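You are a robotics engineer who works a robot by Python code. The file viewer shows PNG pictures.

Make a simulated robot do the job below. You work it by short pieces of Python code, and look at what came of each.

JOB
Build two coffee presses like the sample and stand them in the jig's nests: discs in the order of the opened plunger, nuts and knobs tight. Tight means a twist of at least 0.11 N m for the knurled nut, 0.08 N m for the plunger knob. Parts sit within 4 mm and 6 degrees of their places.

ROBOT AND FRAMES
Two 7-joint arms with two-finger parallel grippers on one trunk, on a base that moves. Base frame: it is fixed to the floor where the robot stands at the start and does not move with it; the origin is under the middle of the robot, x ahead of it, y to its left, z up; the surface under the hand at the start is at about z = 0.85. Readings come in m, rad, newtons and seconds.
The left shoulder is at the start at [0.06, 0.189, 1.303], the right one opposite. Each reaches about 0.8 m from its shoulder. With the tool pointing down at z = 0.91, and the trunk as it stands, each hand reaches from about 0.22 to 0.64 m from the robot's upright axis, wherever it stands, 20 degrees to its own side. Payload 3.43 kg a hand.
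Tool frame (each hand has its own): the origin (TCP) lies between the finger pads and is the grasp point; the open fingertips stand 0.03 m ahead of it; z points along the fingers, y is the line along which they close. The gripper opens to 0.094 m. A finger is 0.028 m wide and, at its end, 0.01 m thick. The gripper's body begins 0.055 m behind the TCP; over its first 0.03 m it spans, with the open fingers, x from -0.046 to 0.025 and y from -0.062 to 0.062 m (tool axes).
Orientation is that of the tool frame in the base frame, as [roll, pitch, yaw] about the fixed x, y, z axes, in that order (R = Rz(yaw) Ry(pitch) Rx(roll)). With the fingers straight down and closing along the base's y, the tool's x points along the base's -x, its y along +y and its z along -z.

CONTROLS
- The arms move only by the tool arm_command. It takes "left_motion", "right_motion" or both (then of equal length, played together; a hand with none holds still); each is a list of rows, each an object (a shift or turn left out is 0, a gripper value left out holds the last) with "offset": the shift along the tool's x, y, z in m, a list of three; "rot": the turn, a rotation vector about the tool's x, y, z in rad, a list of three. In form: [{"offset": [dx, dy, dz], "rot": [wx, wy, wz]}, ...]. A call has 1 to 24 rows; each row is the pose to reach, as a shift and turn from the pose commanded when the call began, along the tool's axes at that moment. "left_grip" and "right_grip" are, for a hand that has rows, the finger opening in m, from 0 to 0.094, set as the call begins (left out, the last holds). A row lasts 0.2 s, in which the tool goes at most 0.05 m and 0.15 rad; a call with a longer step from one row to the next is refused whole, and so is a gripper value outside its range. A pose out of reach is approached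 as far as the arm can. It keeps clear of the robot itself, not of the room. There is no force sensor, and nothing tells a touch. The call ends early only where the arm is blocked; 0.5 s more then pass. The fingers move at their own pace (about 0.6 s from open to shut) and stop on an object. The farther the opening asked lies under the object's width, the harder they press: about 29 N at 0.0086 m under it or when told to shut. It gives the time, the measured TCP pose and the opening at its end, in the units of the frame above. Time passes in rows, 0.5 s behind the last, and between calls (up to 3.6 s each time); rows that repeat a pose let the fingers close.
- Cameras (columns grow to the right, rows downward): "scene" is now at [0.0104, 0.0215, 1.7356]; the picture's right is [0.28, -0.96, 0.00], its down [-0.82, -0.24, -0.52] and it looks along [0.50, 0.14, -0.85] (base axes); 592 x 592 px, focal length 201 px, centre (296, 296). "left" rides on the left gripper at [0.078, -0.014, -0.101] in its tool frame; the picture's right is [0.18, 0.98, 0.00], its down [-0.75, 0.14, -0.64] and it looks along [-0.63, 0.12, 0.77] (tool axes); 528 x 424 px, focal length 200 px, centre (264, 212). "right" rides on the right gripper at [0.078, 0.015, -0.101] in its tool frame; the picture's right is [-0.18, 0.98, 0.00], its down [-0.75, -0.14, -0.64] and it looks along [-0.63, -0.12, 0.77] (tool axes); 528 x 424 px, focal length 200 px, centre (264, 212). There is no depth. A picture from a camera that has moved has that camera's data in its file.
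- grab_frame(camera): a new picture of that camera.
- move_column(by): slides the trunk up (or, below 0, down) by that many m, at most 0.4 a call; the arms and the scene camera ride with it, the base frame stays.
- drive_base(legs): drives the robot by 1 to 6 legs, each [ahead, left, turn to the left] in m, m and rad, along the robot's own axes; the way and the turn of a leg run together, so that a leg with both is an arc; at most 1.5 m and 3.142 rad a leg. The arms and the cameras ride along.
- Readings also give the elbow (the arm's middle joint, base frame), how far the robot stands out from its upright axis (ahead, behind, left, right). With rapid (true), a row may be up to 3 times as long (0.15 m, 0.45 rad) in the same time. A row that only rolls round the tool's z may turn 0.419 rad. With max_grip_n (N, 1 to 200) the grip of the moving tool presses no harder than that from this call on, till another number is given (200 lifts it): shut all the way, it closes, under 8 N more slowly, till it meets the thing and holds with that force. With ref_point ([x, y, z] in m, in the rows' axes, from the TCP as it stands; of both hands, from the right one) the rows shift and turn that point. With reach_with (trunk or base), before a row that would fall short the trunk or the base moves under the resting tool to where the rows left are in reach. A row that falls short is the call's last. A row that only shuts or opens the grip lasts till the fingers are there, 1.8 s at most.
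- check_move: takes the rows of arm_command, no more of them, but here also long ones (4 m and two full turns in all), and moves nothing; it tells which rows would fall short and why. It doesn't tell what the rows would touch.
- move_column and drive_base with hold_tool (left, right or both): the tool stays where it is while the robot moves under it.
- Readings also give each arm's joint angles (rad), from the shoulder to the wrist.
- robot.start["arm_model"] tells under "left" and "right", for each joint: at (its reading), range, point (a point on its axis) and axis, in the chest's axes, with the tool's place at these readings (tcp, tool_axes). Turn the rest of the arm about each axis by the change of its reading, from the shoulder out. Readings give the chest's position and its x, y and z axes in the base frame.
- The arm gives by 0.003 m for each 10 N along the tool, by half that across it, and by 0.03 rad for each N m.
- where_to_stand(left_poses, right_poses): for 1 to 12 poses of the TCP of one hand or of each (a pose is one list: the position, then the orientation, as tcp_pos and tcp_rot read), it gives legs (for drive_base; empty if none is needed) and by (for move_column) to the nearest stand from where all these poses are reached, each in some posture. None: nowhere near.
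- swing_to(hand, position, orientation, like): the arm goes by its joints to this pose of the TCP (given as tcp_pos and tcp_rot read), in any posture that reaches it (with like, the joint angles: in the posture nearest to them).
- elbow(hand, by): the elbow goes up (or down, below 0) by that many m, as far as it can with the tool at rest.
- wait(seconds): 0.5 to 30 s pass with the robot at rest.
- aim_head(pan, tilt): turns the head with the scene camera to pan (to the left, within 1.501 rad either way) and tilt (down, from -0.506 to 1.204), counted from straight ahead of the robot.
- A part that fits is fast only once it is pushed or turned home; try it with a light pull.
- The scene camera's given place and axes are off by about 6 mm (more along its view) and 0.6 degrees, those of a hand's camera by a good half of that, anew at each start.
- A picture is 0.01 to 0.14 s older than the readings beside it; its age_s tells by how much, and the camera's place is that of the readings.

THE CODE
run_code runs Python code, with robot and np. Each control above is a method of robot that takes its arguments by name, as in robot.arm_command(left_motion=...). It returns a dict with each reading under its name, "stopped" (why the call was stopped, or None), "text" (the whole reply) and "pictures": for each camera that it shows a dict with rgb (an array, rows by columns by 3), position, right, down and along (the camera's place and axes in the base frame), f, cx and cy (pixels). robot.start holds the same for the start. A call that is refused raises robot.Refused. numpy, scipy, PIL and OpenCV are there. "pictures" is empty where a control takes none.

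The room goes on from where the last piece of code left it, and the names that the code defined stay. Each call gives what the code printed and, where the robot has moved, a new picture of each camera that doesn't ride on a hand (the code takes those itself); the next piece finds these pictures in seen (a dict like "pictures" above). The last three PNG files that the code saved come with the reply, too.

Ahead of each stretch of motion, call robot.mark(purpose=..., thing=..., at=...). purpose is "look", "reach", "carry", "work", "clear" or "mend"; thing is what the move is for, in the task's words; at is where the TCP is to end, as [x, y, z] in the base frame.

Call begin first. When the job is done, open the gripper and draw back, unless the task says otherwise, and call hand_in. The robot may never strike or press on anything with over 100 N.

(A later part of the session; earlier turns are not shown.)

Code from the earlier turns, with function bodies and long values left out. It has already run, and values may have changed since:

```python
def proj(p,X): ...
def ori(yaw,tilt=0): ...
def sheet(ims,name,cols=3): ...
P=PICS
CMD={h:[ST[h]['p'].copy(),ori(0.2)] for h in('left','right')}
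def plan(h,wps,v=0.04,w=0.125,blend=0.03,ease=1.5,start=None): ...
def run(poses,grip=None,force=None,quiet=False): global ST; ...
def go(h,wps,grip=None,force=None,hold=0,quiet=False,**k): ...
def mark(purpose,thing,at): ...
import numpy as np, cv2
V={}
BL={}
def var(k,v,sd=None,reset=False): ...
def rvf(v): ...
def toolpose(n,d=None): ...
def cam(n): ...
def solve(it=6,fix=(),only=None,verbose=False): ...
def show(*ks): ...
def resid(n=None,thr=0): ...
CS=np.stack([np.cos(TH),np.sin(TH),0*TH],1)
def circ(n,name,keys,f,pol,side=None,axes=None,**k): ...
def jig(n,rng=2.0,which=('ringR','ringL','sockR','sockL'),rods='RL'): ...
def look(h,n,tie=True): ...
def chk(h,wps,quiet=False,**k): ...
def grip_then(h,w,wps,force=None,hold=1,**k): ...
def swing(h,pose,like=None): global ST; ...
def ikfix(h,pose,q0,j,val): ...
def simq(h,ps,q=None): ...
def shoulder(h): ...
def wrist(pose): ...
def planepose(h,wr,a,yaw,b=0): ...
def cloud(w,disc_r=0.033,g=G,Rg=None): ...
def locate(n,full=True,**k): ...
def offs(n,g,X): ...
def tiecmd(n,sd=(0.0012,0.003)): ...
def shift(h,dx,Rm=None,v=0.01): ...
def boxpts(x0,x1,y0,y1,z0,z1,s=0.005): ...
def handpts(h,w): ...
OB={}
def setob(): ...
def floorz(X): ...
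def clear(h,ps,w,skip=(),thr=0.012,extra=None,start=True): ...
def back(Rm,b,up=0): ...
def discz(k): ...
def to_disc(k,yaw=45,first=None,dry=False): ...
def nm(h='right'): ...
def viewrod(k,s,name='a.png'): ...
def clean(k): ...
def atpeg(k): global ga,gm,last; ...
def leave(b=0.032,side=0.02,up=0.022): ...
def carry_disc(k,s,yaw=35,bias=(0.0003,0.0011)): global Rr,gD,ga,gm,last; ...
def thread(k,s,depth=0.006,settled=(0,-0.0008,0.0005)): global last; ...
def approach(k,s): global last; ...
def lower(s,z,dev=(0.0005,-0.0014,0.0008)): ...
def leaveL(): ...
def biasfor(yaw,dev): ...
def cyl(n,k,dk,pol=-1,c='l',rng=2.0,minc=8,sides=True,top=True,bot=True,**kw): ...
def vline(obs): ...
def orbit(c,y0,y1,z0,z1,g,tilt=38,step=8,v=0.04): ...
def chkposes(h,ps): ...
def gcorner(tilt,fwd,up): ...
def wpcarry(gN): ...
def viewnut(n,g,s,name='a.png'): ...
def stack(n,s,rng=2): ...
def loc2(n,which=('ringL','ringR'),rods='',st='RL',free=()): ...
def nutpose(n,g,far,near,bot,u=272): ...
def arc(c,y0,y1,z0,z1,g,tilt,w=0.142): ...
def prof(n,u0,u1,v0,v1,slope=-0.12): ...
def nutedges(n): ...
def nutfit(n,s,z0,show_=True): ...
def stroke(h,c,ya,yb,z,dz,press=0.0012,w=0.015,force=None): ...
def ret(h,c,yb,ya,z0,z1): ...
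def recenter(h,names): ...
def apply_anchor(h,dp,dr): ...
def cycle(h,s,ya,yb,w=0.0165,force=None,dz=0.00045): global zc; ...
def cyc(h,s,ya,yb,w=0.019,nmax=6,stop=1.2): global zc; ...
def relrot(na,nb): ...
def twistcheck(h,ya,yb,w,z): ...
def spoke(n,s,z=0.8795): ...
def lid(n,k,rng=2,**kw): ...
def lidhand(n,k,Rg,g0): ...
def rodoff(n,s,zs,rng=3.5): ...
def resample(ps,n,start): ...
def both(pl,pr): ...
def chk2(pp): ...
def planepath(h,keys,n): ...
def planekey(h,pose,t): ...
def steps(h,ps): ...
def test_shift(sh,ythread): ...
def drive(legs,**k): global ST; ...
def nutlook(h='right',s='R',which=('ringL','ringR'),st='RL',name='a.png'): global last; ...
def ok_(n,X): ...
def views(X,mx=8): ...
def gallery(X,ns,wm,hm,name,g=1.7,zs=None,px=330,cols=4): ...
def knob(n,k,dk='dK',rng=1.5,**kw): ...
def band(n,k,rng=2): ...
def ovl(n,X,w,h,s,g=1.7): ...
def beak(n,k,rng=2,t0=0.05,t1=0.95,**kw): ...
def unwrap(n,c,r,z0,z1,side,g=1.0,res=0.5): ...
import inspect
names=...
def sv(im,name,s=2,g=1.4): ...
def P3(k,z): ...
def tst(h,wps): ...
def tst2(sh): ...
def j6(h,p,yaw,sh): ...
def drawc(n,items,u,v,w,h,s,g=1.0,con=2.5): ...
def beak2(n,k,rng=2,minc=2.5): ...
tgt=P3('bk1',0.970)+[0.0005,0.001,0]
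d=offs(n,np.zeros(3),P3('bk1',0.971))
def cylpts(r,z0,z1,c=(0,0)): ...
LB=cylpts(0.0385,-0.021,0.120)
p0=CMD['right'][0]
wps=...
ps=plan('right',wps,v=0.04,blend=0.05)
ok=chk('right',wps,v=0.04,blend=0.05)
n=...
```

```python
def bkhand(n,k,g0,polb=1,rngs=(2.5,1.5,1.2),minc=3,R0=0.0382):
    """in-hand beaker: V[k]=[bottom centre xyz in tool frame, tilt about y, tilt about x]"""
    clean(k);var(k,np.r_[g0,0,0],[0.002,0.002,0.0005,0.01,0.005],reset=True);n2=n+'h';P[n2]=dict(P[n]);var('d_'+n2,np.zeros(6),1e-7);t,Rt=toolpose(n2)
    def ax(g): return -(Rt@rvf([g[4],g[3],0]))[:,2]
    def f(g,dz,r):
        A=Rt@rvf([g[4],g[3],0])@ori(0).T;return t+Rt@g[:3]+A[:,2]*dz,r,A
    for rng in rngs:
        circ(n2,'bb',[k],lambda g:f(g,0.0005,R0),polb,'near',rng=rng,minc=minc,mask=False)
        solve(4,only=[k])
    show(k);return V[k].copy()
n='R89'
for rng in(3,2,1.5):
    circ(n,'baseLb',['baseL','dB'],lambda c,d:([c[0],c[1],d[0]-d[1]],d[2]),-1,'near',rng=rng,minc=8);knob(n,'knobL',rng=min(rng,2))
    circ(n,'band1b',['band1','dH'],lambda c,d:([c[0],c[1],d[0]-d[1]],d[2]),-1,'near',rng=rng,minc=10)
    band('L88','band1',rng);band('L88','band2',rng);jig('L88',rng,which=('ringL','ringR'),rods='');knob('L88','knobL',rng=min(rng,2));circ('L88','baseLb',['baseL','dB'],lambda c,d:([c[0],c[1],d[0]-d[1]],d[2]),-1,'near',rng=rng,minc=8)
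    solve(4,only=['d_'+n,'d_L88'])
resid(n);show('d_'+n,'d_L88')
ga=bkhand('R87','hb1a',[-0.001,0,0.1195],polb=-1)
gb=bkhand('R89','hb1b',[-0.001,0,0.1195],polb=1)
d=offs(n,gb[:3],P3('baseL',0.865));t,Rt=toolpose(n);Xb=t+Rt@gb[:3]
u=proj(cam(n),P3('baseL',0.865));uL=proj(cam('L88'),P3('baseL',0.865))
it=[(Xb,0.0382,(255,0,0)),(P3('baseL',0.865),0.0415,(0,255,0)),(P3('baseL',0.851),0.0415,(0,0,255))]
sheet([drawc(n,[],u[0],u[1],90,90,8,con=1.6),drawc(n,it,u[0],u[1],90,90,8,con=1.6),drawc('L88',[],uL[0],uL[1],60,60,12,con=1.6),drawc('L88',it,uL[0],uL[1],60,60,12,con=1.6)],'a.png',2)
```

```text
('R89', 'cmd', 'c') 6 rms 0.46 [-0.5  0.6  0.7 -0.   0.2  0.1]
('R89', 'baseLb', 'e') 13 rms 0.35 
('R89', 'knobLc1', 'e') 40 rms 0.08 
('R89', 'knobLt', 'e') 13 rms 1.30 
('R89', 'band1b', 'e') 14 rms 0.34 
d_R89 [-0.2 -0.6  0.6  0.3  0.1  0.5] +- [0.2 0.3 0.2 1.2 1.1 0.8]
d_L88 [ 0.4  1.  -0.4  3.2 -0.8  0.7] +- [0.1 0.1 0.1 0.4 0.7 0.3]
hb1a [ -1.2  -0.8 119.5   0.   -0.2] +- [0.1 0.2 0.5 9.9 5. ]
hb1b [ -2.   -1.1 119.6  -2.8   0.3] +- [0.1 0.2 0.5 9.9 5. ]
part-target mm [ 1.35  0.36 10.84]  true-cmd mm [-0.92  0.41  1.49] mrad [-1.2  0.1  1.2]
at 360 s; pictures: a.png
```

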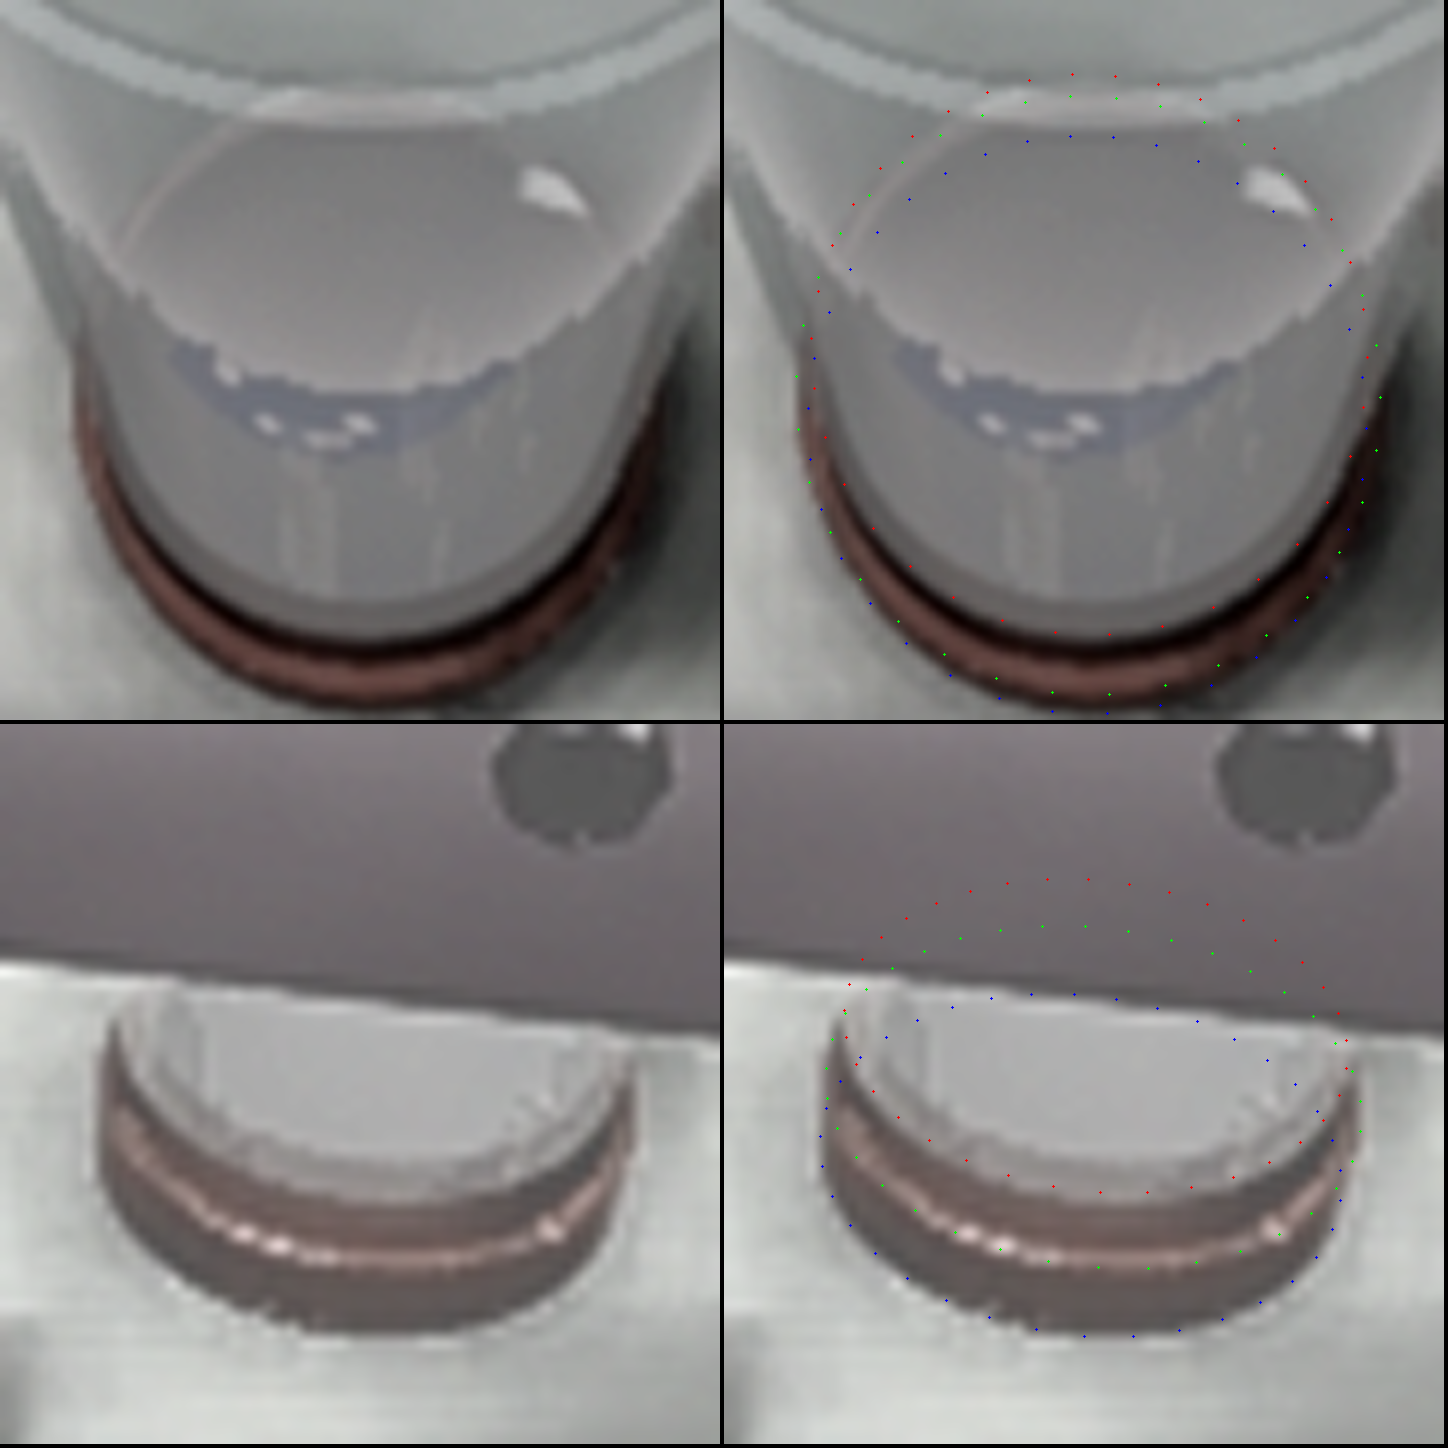

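```python
def bkfree(ns,k,X0,r0=0.0385,pols=None,rngs=(2,1.5,1.2)):
    for kk in list(BL):
        if kk[1].startswith('fb'): del BL[kk]
    var(k,np.r_[X0,r0],[0.003,0.003,0.0007,0.001],reset=True)
    for rng in rngs:
        for n_,pol in zip(ns,pols or [1]*len(ns)):
            circ(n_,'fb',[k],lambda g:(g[:3],g[3]),pol,'near',rng=rng,minc=4,mask=False)
        solve(4,only=[k])
    show(k);return V[k].copy()
X=bkfree(['R89','L88'],'fb1',Xb);print((X[:3]-P3('baseL',0.865))*1e3)
resid('R89');resid('L88')
sheet([ovl('R89',P3('baseL',0.865),90,90,8),ovl('L88',P3('baseL',0.865),60,60,12)],'a.png',2)
```

```text
fb1 [762.6  70.  874.4  37.8] +- [0.3 0.2 0.3 0.2]
[1.1632 0.4096 9.3749]
('R89', 'cmd', 'c') 6 rms 0.46 [-0.5  0.6  0.7 -0.   0.2  0.1]
('R89', 'baseLb', 'e') 13 rms 0.35 
('R89', 'knobLc1', 'e') 40 rms 0.08 
('R89', 'knobLt', 'e') 13 rms 1.30 
('R89', 'band1b', 'e') 14 rms 0.34 
('R89', 'fb', 'e') 23 rms 0.49 
('L88', 'cmd', 'c') 6 rms 0.44 [ 0.2  0.3  0.1 -1.  -0.2 -0. ]
('L88', 'band1w', 'e') 72 rms 0.57 
('L88', 'band1b', 'e') 15 rms 0.33 
('L88', 'band1s1', 'e') 16 rms 2.31 
('L88', 'band1s-1', 'e') 19 rms 2.48 
('L88', 'band2w', 'e') 64 rms 0.79 
('L88', 'band2b', 'e') 18 rms 0.58 
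('L88', 'band2s-1', 'e') 40 rms 1.03 
('L88', 'ringLo', 'e') 47 rms 0.67 
('L88', 'ringLi', 'e') 49 rms 0.73 
('L88', 'ringRo', 'e') 29 rms 0.58 
('L88', 'ringRi', 'e') 27 rms 0.65 
('L88', 'knobLc1', 'e') 40 rms 0.31 
('L88', 'knobLc-1', 'e') 40 rms 0.43 
('L88', 'knobLs1', 'e') 28 rms 4.05 
('L88', 'knobLt', 'e') 37 rms 0.68 
('L88', 'baseLb', 'e') 32 rms 0.36 
('L88', 'fb', 'e') 32 rms 0.39
at 360 s; pictures: a.png
```

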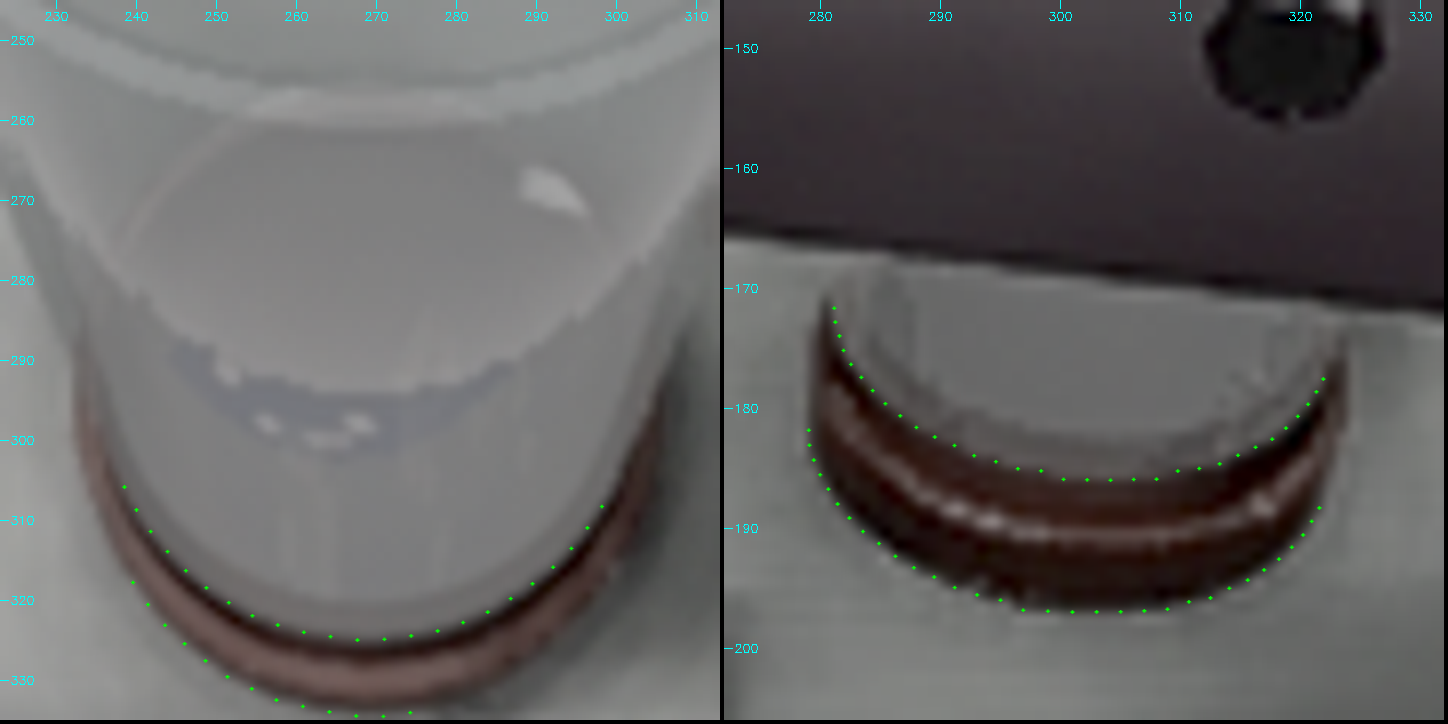

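```python
c0=CMD['right'][0].copy();Rr=CMD['right'][1]
wps=[(c0+[-0.0012,-0.0004,-0.006],Rr,0.006),(c0+[-0.0012,-0.0004,-0.016],Rr,0.004)]
mark('work','beaker',wps[-1][0]);go('right',wps,blend=0)
def twoview(k='baseL'):
    nL=nm('left');look('left',nL);n=nm();look('right',n);print(nL,n);return nL,n
nL,n=twoview()
for rng in(3,2,1.5):
    knob(n,'knobL',rng=min(rng,2));circ(n,'band1b',['band1','dH'],lambda c,d:([c[0],c[1],d[0]-d[1]],d[2]),-1,'near',rng=rng,minc=10)
    band(nL,'band1',rng);band(nL,'band2',rng);jig(nL,rng,which=('ringL','ringR'),rods='');knob(nL,'knobL',rng=min(rng,2))
    solve(4,only=['d_'+n,'d_'+nL])
d=offs(n,gb[:3],P3('baseL',0.865))
u=proj(cam(n),P3('baseL',0.865));uL=proj(cam(nL),P3('baseL',0.865))
it=[(P3('baseL',0.865),0.0415,(0,255,0)),(P3('baseL',0.851),0.0415,(0,0,255))]
sheet([drawc(n,it,u[0],u[1],90,90,8,con=1.6),drawc(nL,it,uL[0],uL[1],60,60,12,con=1.6)],'a.png',2)
```

```text
right t=362.3 p [0.7599 0.0685 0.979 ] dev mm [-0.4 -0.6  1. ] mrad [-1.9  0.1  0.9] w 0.0772 q [-0.48  1.4  -0.01  0.87  0.    0.88 -0.01]
L90 R91
part-target mm [ 1.44 -1.23 -4.94]  true-cmd mm [ 0.37 -0.78  1.7 ] mrad [-1.5  0.2  0.5]
at 362 s; pictures: scene, a.png
```

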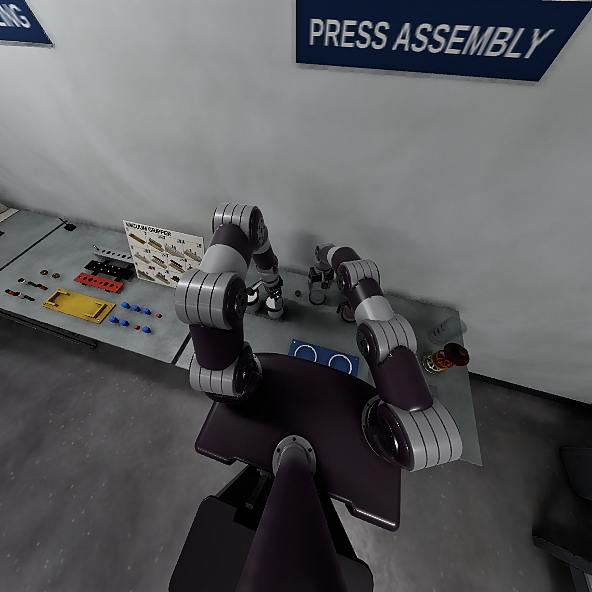

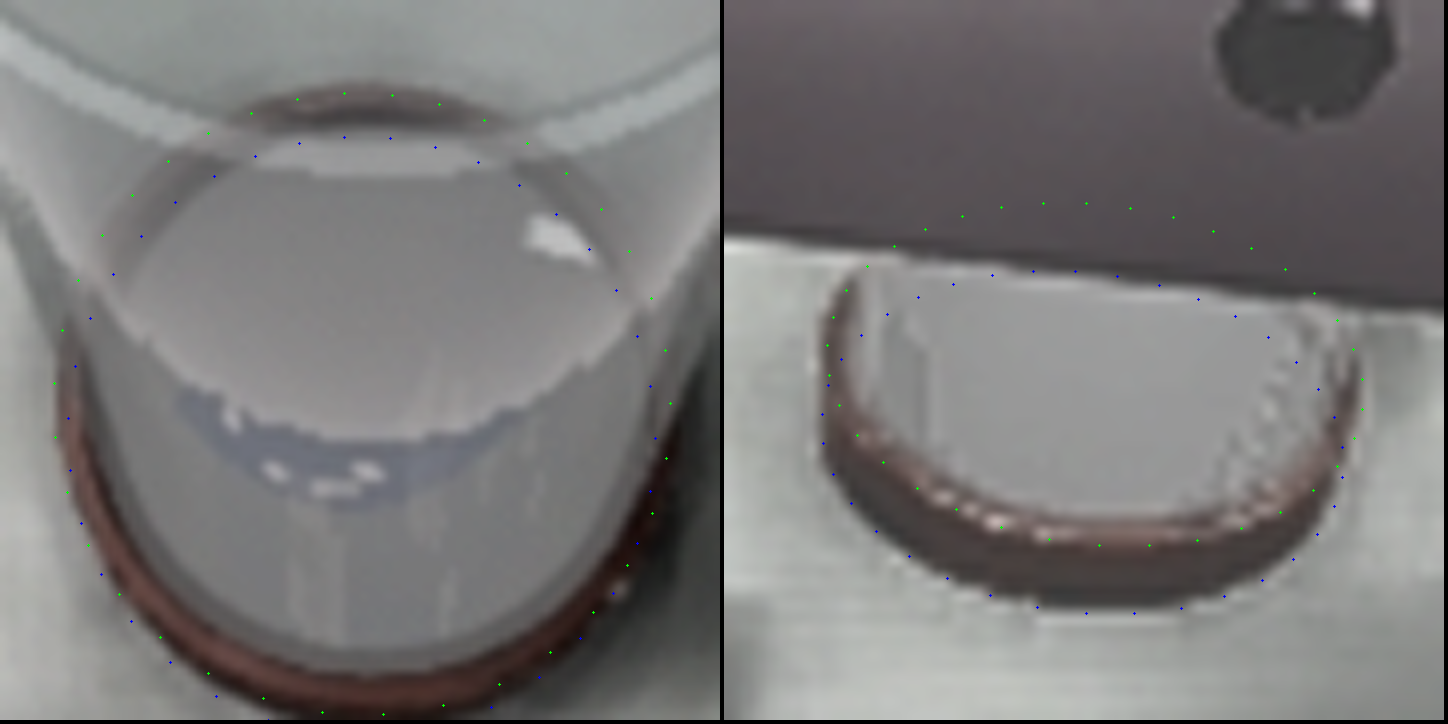

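```python
c0=CMD['right'][0].copy()
mark('work','beaker',[c0[0],c0[1],0.971]);go('right',[([c0[0],c0[1],0.9655],Rr,0.004)],blend=0)
def locLR(nL,n):
    for rng in(3,2,1.5):
        knob(n,'knobL',rng=min(rng,2));circ(n,'band1b',['band1','dH'],lambda c,d:([c[0],c[1],d[0]-d[1]],d[2]),-1,'near',rng=rng,minc=10)
        band(nL,'band1',rng);band(nL,'band2',rng);jig(nL,rng,which=('ringL','ringR'),rods='');knob(nL,'knobL',rng=min(rng,2))
        solve(4,only=['d_'+n,'d_'+nL])
nL,n=twoview();locLR(nL,n)
d=offs(n,gb[:3],P3('baseL',0.851))
def shw(nL,n):
    u=proj(cam(n),P3('baseL',0.865));uL=proj(cam(nL),P3('baseL',0.865))
    sheet([drawc(n,it,u[0],u[1]-20,140,140,5,con=1.6),drawc(nL,it,uL[0],uL[1],60,60,12,con=1.6)],'a.png',2)
shw(nL,n)
```

```text
right t=363.5 p [0.7616 0.0688 0.9752] dev mm [ 1.3 -0.4  9.7] mrad [ 8.3 -8.  -1.1] w 0.0771 q [-0.48  1.42 -0.01  0.84  0.    0.88 -0.02]
L92 R93
part-target mm [ 3.4  -0.    4.36]  true-cmd mm [2.33 0.44 9.51] mrad [ 7.3 -7.1 -0.6]
at 364 s; pictures: scene, a.png
```

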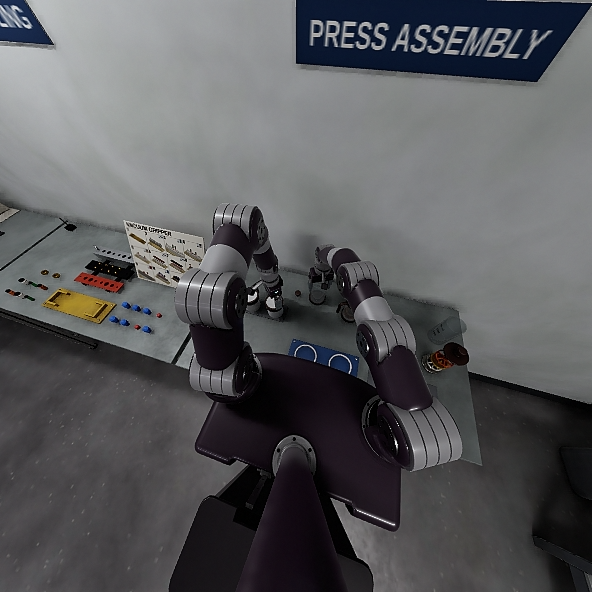

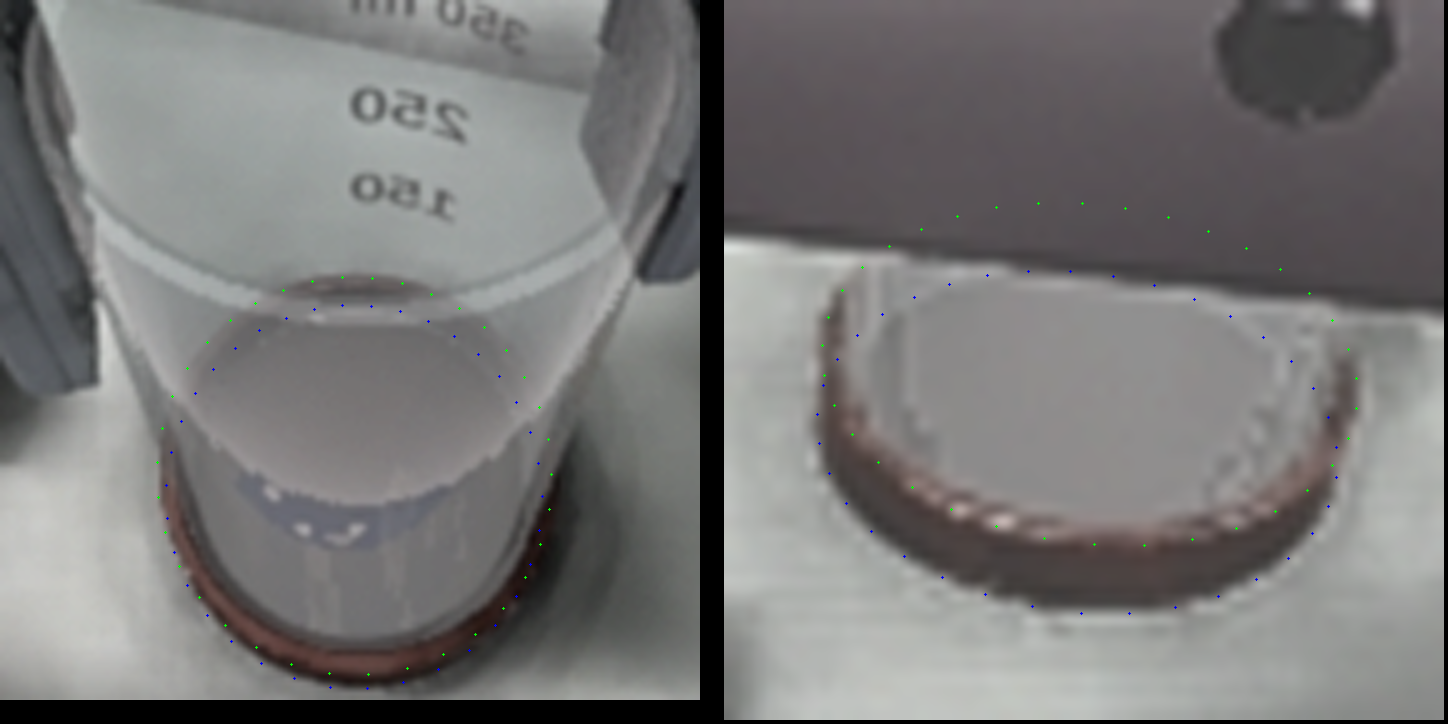

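```python
mark('work','beaker',[c0[0],c0[1],0.983]);go('right',[([c0[0],c0[1],0.983],Rr,0.006)],blend=0)
nL,n=twoview();locLR(nL,n)
d=offs(n,gb[:3],P3('baseL',0.851));shw(nL,n)
```

```text
right t=364.7 p [0.7614 0.0687 0.9835] dev mm [ 1.1 -0.4  0.5] mrad [-0.5 -0.3  1.9] w 0.0773 q [-0.48  1.38 -0.    0.88 -0.    0.89 -0.01]
L94 R95
part-target mm [ 1.25 -1.8  13.88]  true-cmd mm [ 0.18 -1.36  1.52] mrad [-1.9  0.5  1.5]
at 365 s; pictures: scene, a.png
```

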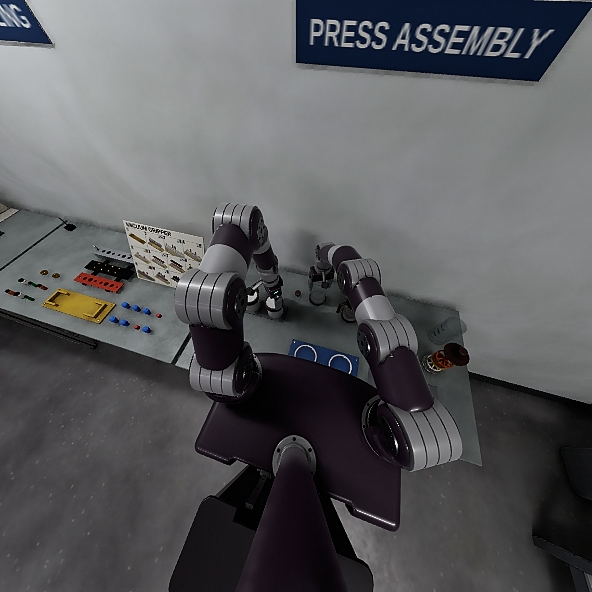

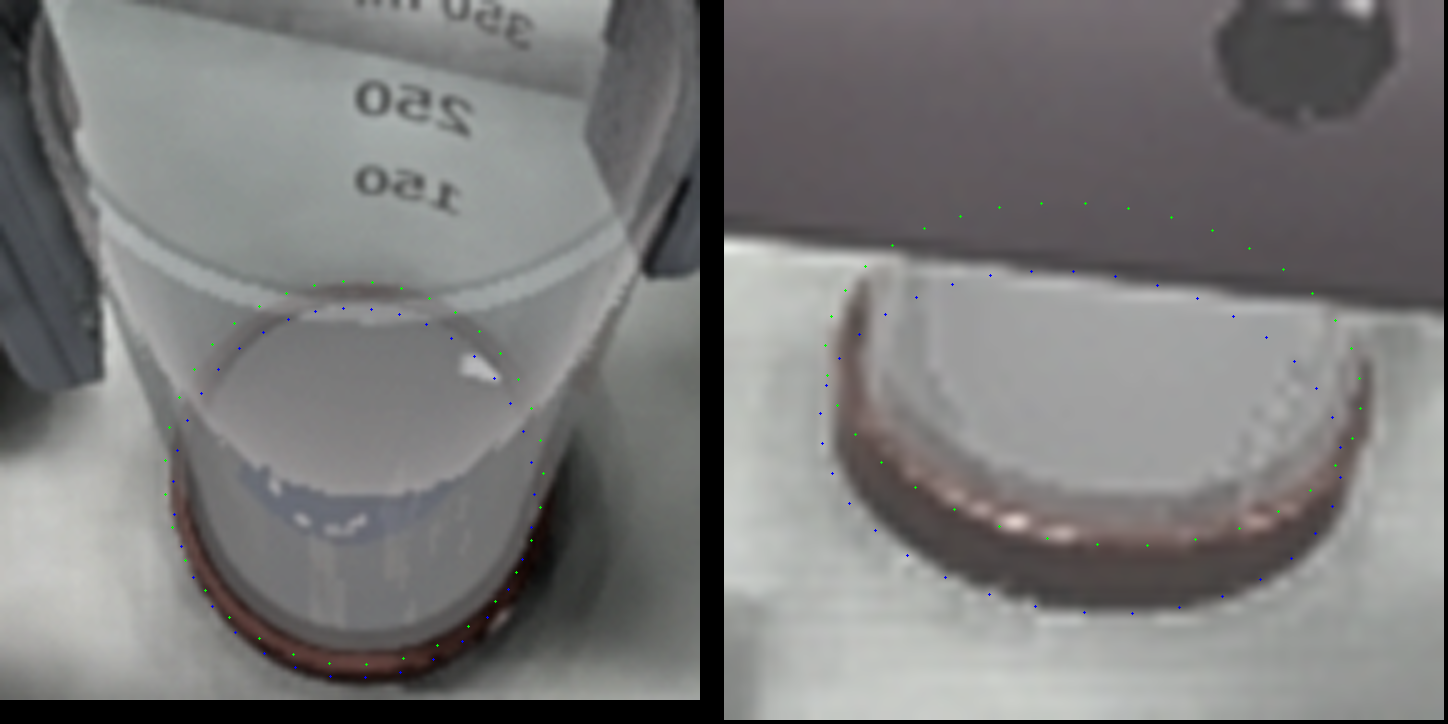

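```python
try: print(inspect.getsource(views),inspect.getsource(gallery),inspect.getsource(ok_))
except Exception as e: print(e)
X=P3('smp',0.93);ns=views(X,16);print(ns)
```

```text
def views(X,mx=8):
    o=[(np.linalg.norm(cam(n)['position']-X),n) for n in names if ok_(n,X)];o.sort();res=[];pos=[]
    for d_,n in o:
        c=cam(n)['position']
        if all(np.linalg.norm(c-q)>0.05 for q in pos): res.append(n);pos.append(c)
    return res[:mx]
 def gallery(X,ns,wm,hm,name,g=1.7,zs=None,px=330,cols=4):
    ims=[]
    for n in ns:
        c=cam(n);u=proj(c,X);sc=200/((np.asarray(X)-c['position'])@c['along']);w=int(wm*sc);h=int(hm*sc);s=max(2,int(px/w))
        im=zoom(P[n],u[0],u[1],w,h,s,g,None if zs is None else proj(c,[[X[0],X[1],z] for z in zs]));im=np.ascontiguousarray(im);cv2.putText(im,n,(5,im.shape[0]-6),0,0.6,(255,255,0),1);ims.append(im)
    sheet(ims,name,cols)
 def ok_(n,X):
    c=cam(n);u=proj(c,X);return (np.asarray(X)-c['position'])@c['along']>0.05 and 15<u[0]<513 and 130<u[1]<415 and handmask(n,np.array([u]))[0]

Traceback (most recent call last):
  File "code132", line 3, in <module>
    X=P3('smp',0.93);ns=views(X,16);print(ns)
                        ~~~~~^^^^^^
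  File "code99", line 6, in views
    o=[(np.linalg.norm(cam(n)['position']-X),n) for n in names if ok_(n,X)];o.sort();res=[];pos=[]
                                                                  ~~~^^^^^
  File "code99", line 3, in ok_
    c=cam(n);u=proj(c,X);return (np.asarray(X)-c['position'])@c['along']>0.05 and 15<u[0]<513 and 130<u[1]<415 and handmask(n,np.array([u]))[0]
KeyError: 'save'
at 365 s; pictures: none, as the robot has not moved
```

```python
def upd():
    global names
    names=[k for k in P if k[0] in 'LR' and k[-1].isdigit()]
upd();X=P3('smp',0.93);ns=views(X,12);print(ns)
gallery(X,ns,0.16,0.22,'a.png',g=1.5,px=420)
X=P3('smp',0.865);ns2=views(X,12);print(ns2);gallery(X,ns2,0.12,0.10,'b.png',g=1.7,px=440)
```

```text
['R40', 'R2', 'R56', 'L63', 'L77', 'L2']
['R93', 'L82', 'R3', 'R40', 'R2', 'R29', 'R56', 'L63', 'L78', 'L1']
at 365 s; pictures: a.png, b.png
```

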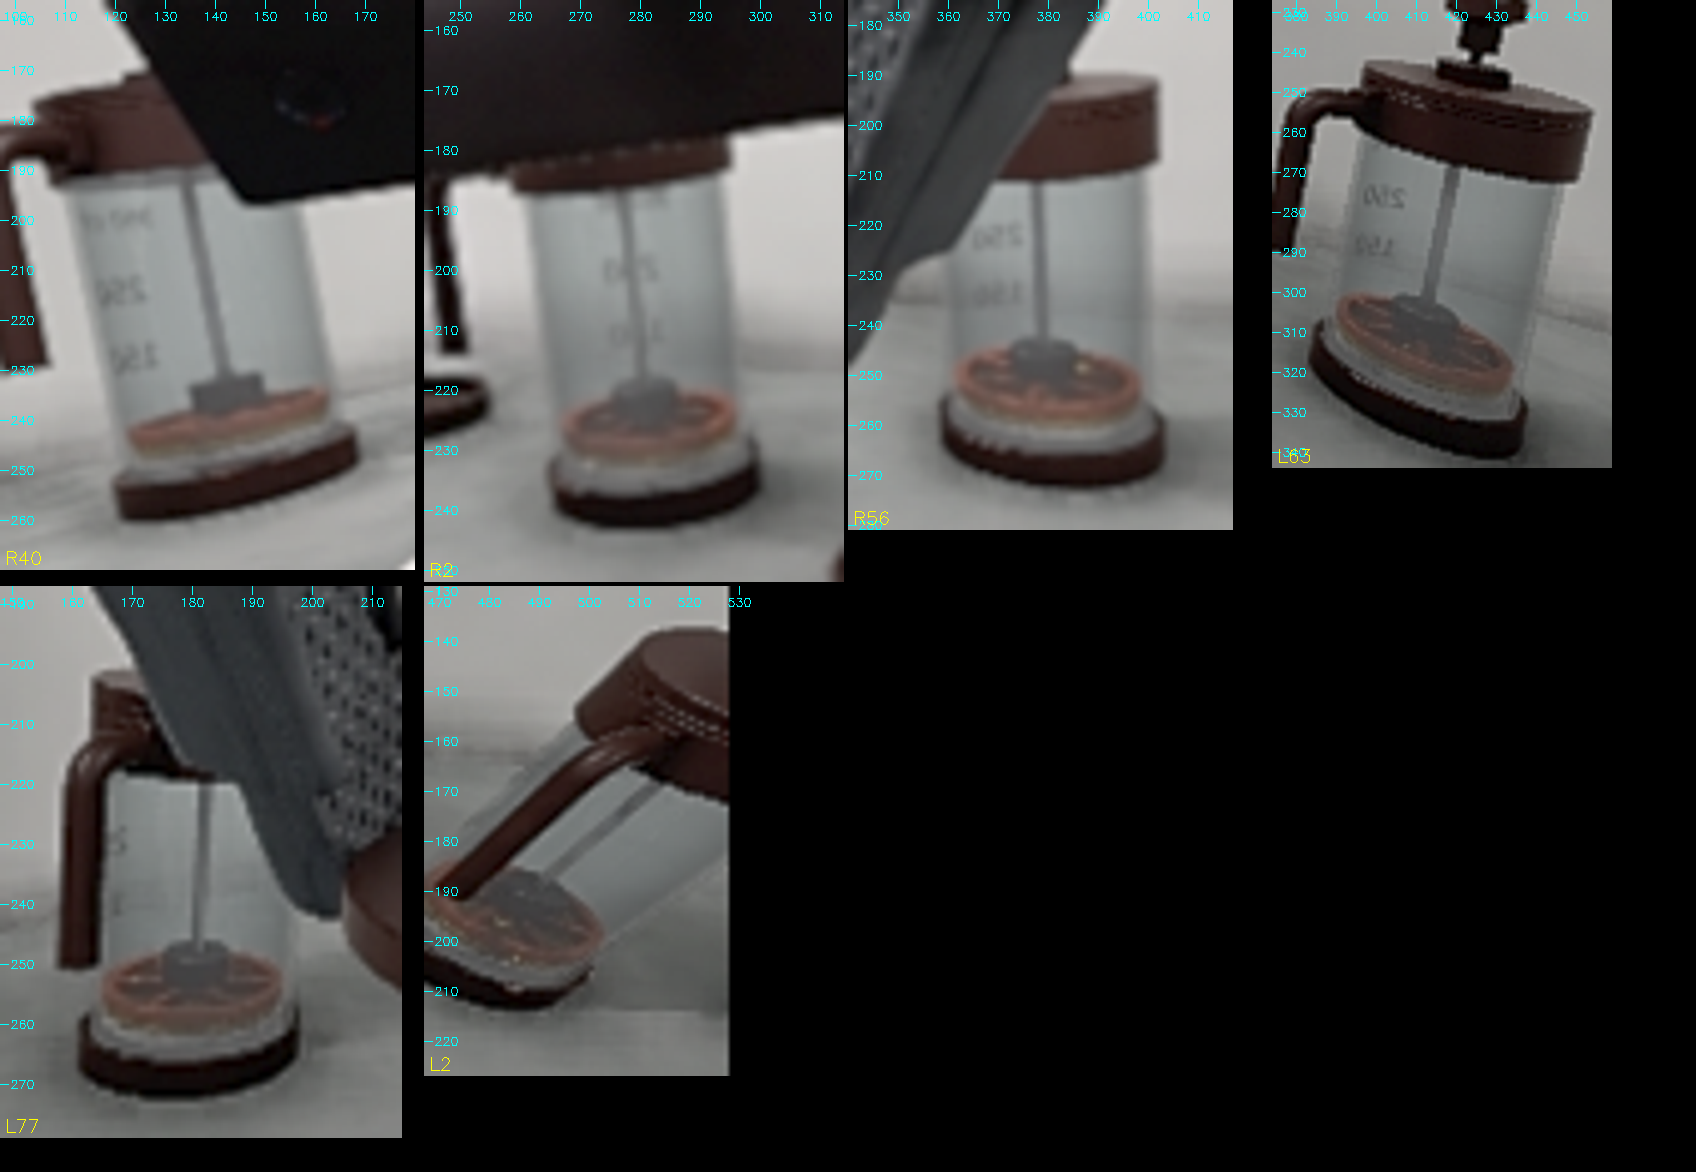

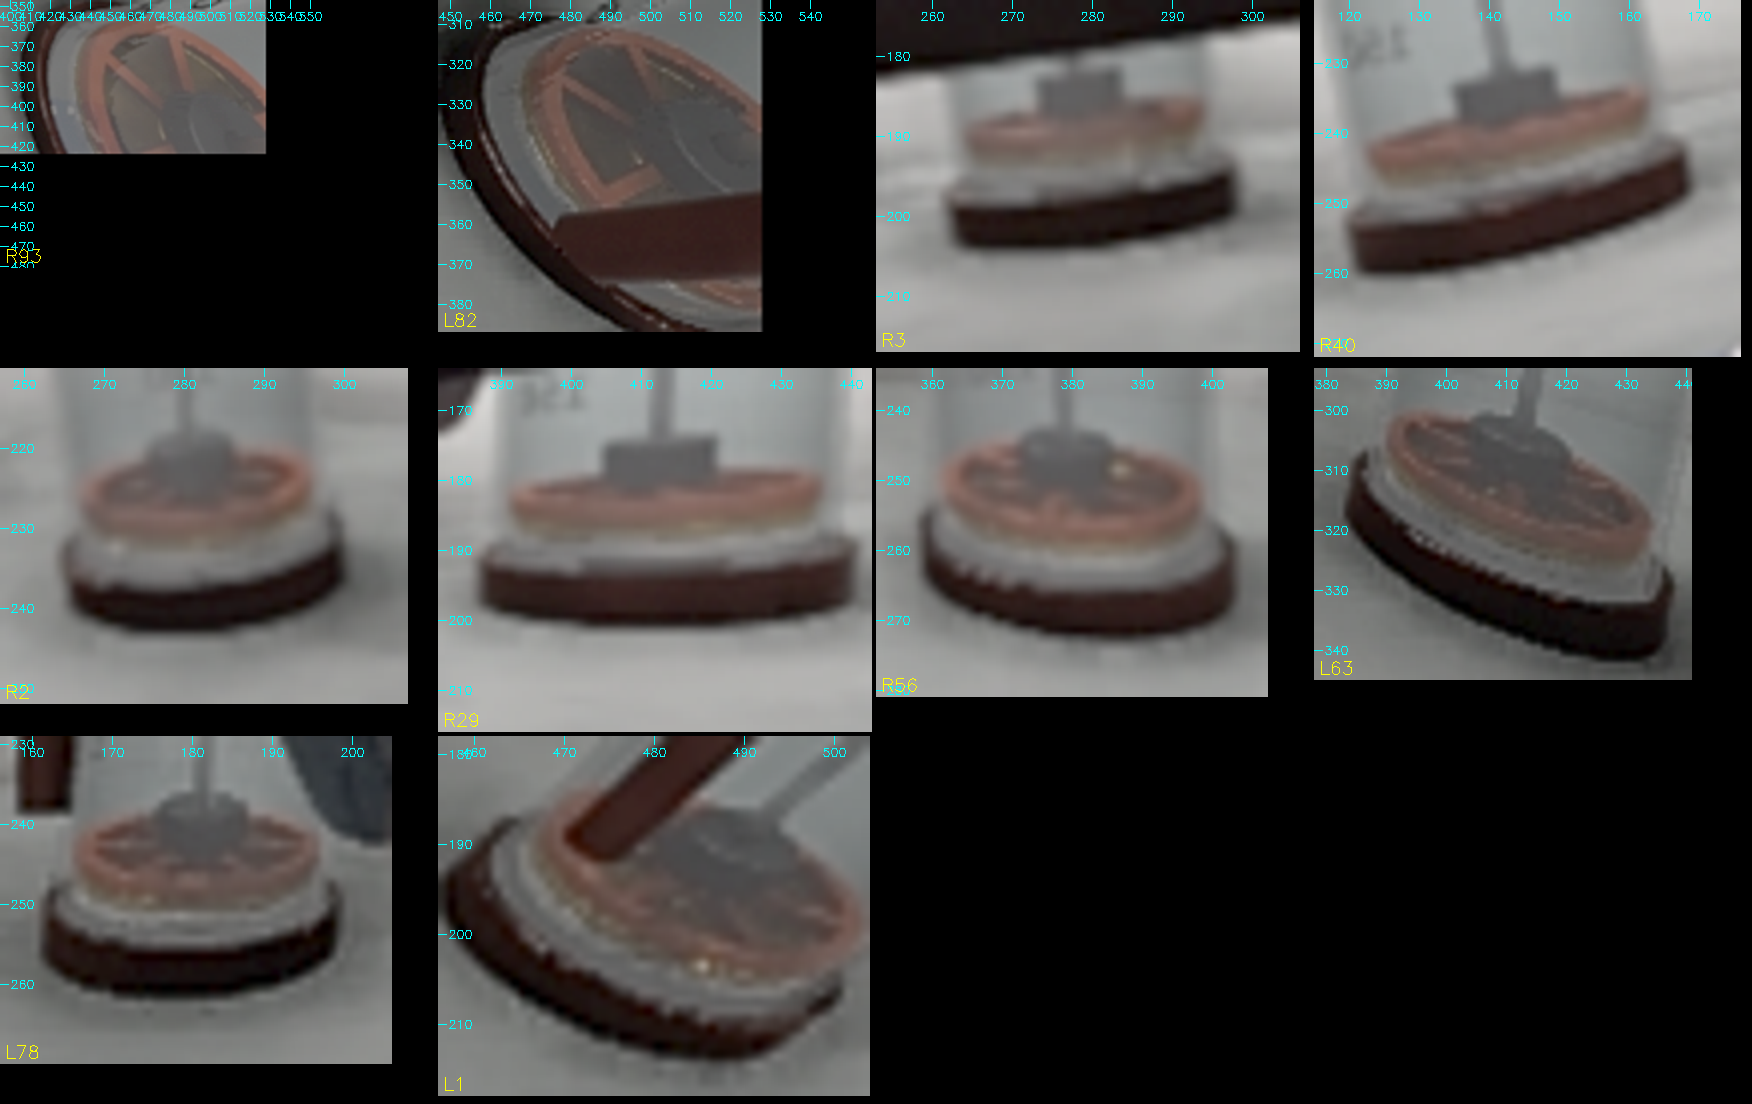

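```python
def printprof(n,c,az,r=0.0382,half=14,z0=0.885,z1=0.975):
    cm=cam(n);A=np.radians(az+np.arange(-half,half+0.1,1.0));Z=np.arange(z0,z1,0.0002);AA,ZZ=np.meshgrid(A,Z)
    uv=proj(cm,np.stack([c[0]+r*np.cos(AA),c[1]+r*np.sin(AA),ZZ],-1)).astype(np.float32);g=P[n]['rgb'].astype(np.float32).mean(2)
    im=cv2.remap(g,uv[...,0]-0.5,uv[...,1]-0.5,cv2.INTER_CUBIC);return Z,im.mean(1)
from scipy.ndimage import gaussian_filter1d as gf
from scipy.signal import find_peaks
def marks_(n,c,az,**k):
    Z,p=printprof(n,c,az,**k);d=gf(p,40)-gf(p,9);pk,_=find_peaks(d,height=1.0,distance=60);return [(round(float(Z[i]),4),round(float(d[i]),1)) for i in pk]
for n in['R40','R41','R44','R47','R29','R56','R57','L63','L62','R2','R54']:
    try: print('smp',n,marks_(n,V['smp'],35))
    except Exception as e: print(n,e)
for n in['R83','R85','L88','L94']: print('bk2',n,marks_(n,V['bk2'],107.5))
for n in['R85','R86']: print('bk1',n,marks_(n,V['bk1'],-65))
```

```text
smp R40 [(0.9052, 9.2), (0.932, 9.8), (0.9602, 5.6)]
smp R41 []
smp R44 []
smp R47 []
smp R29 [(0.9186, 29.0), (0.9488, 1.6)]
smp R56 [(0.906, 8.7), (0.9324, 8.0), (0.9606, 22.1)]
smp R57 [(0.9, 1.6), (0.9436, 3.6)]
smp L63 [(0.9038, 6.3), (0.9348, 6.4), (0.9632, 23.4)]
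smp L62 [(0.9044, 7.2), (0.935, 6.8), (0.9626, 23.0)]
smp R2 [(0.9048, 4.9), (0.9336, 7.1), (0.9686, 27.4)]
smp R54 [(0.9072, 8.1), (0.9338, 8.4), (0.9584, 29.8)]
bk2 R83 [(0.9012, 12.5), (0.9314, 13.0), (0.9564, 20.9)]
bk2 R85 [(0.9016, 9.1), (0.9282, 12.0), (0.9574, 11.3)]
bk2 L88 [(0.8886, 3.7), (0.9034, 13.5), (0.9308, 17.5), (0.9562, 20.9)]
bk2 L94 [(0.8886, 4.1), (0.9036, 13.8), (0.9306, 17.1), (0.9564, 21.0)]
bk1 R85 [(0.9038, 6.2), (0.9312, 7.3), (0.958, 7.8)]
bk1 R86 [(0.9016, 6.7), (0.931, 6.5), (0.9566, 8.9)]
at 365 s; pictures: none, as the robot has not moved
```

```python
c0=CMD['right'][0].copy()
wr=[(c0+[0,0,0.020],ori(28),0.012),([0.66,0.068,1.005],ori(30)),([0.57,-0.02,1.005],ori(36)),([0.575,-0.165,1.005],ori(42))]
pr=plan('right',wr,v=0.04,blend=0.04)
wl=[([0.725,0.16,1.0],ori(-12)),(P3('baseL',0.93),ori(10),0.03)]
pl=plan('left',wl,v=0.035,blend=0.05)
k=6;pl=[tuple(CMD['left'])]*k+pl;print(len(pr),len(pl))
n_=max(len(pl),len(pr));pp={'left':pl+[pl[-1]]*(n_-len(pl)),'right':pr+[pr[-1]]*(n_-len(pr))}
clear('right',pr[2:],0.076,thr=0.03,extra=LB,start=False);clear('left',pl,0.094,thr=0.03)
print('hand distance',np.round([np.linalg.norm((a[0]-b[0])[:2]) for a,b in zip(pp['left'],pp['right'])],3))
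clear('left',[(P3('baseL',0.8885),ori(10))],0.094,thr=0.03,start=False)
for y in(25,35,45,55): clear('left',[(P3('ringL',0.92),ori(y)),(P3('ringL',0.8965),ori(y))],0.094,thr=0.025,start=False)
ok=chk2(pp)
```

```text
12 16
clear: {'load-baseL': (np.float64(18.7), 0), 'finger-sampleH': (np.float64(23.8), 3)}
clear: {'finger-band1': (np.float64(22.7), 7), 'finger-band1H': (np.float64(21.4), 10)}
hand distance [0.221 0.219 0.204 0.188 0.19  0.213 0.24  0.263 0.291 0.319 0.346 0.345 0.331 0.317 0.304 0.3  ]
clear: {'finger-floor': (np.float64(7.5), 0), 'finger-baseL': (np.float64(5.5), 0), 'finger-knobL': (np.float64(19.0), 0)}
clear: {'finger-floor': (np.float64(7.5), 0), 'finger-ringL': (np.float64(1.5), 0), 'cam-rodL': (np.float64(14.1), 0)}
clear: {'finger-floor': (np.float64(7.5), 0), 'finger-ringL': (np.float64(1.5), 0)}
clear: {'finger-floor': (np.float64(7.5), 0), 'finger-ringL': (np.float64(1.5), 0), 'finger-lidL': (np.float64(17.1), 0)}
clear: {'finger-floor': (np.float64(7.5), 0), 'finger-ringL': (np.float64(1.5), 0), 'finger-stackL': (np.float64(16.3), 0), 'finger-lidL': (np.float64(7.0), 0)}
16 every row is in reach
at 365 s; pictures: scene
```

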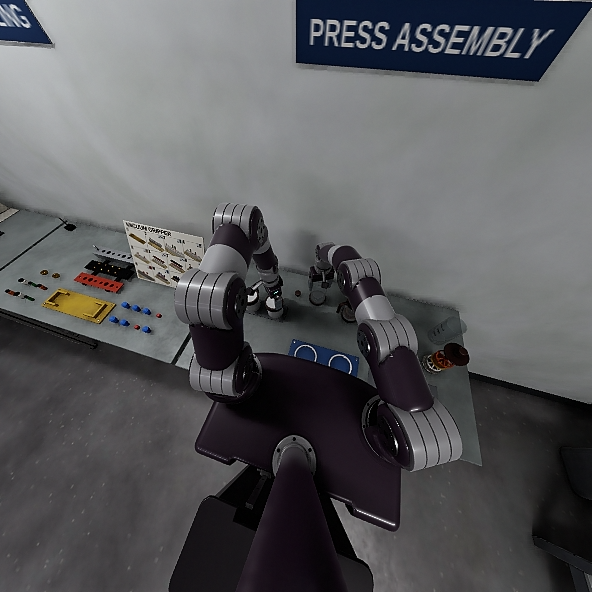

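```python
pl=[tuple(CMD['left'])]*4+plan('left',wl,v=0.035,blend=0.05)
n_=max(len(pl),len(pr));pp={'left':pl+[pl[-1]]*(n_-len(pl)),'right':pr+[pr[-1]]*(n_-len(pr))}
print('hand distance',np.round([np.linalg.norm((a[0]-b[0])[:2]) for a,b in zip(pp['left'],pp['right'])],3))
if chk2(pp):
    mark('reach','base',P3('baseL',0.8885));run(pp)
    nL,n=twoview();sv(P[n]['rgb'],'c.png');sv(P[nL]['rgb'],'b.png')
```

```text
hand distance [0.221 0.219 0.204 0.188 0.183 0.192 0.216 0.246 0.274 0.298 0.32  0.317 0.304 0.3  ]
14 every row is in reach
left t=368.7 p [0.7624 0.0688 0.9303] dev mm [ 1.  -0.8  0.3] mrad [ 1.9 -1.7  1.1] w 0.0939 q [-0.24  1.21  0.4   0.83  0.    0.7   0.42]
right t=368.7 p [ 0.5746 -0.1673  1.0059] dev mm [-0.4 -2.3  0.9] mrad [1.3 3.9 2.6] w 0.0773 q [-0.06  0.61  0.48  1.97  0.01  0.09 -0.68]
L96 R97
at 369 s; pictures: scene, c.png, b.png
```

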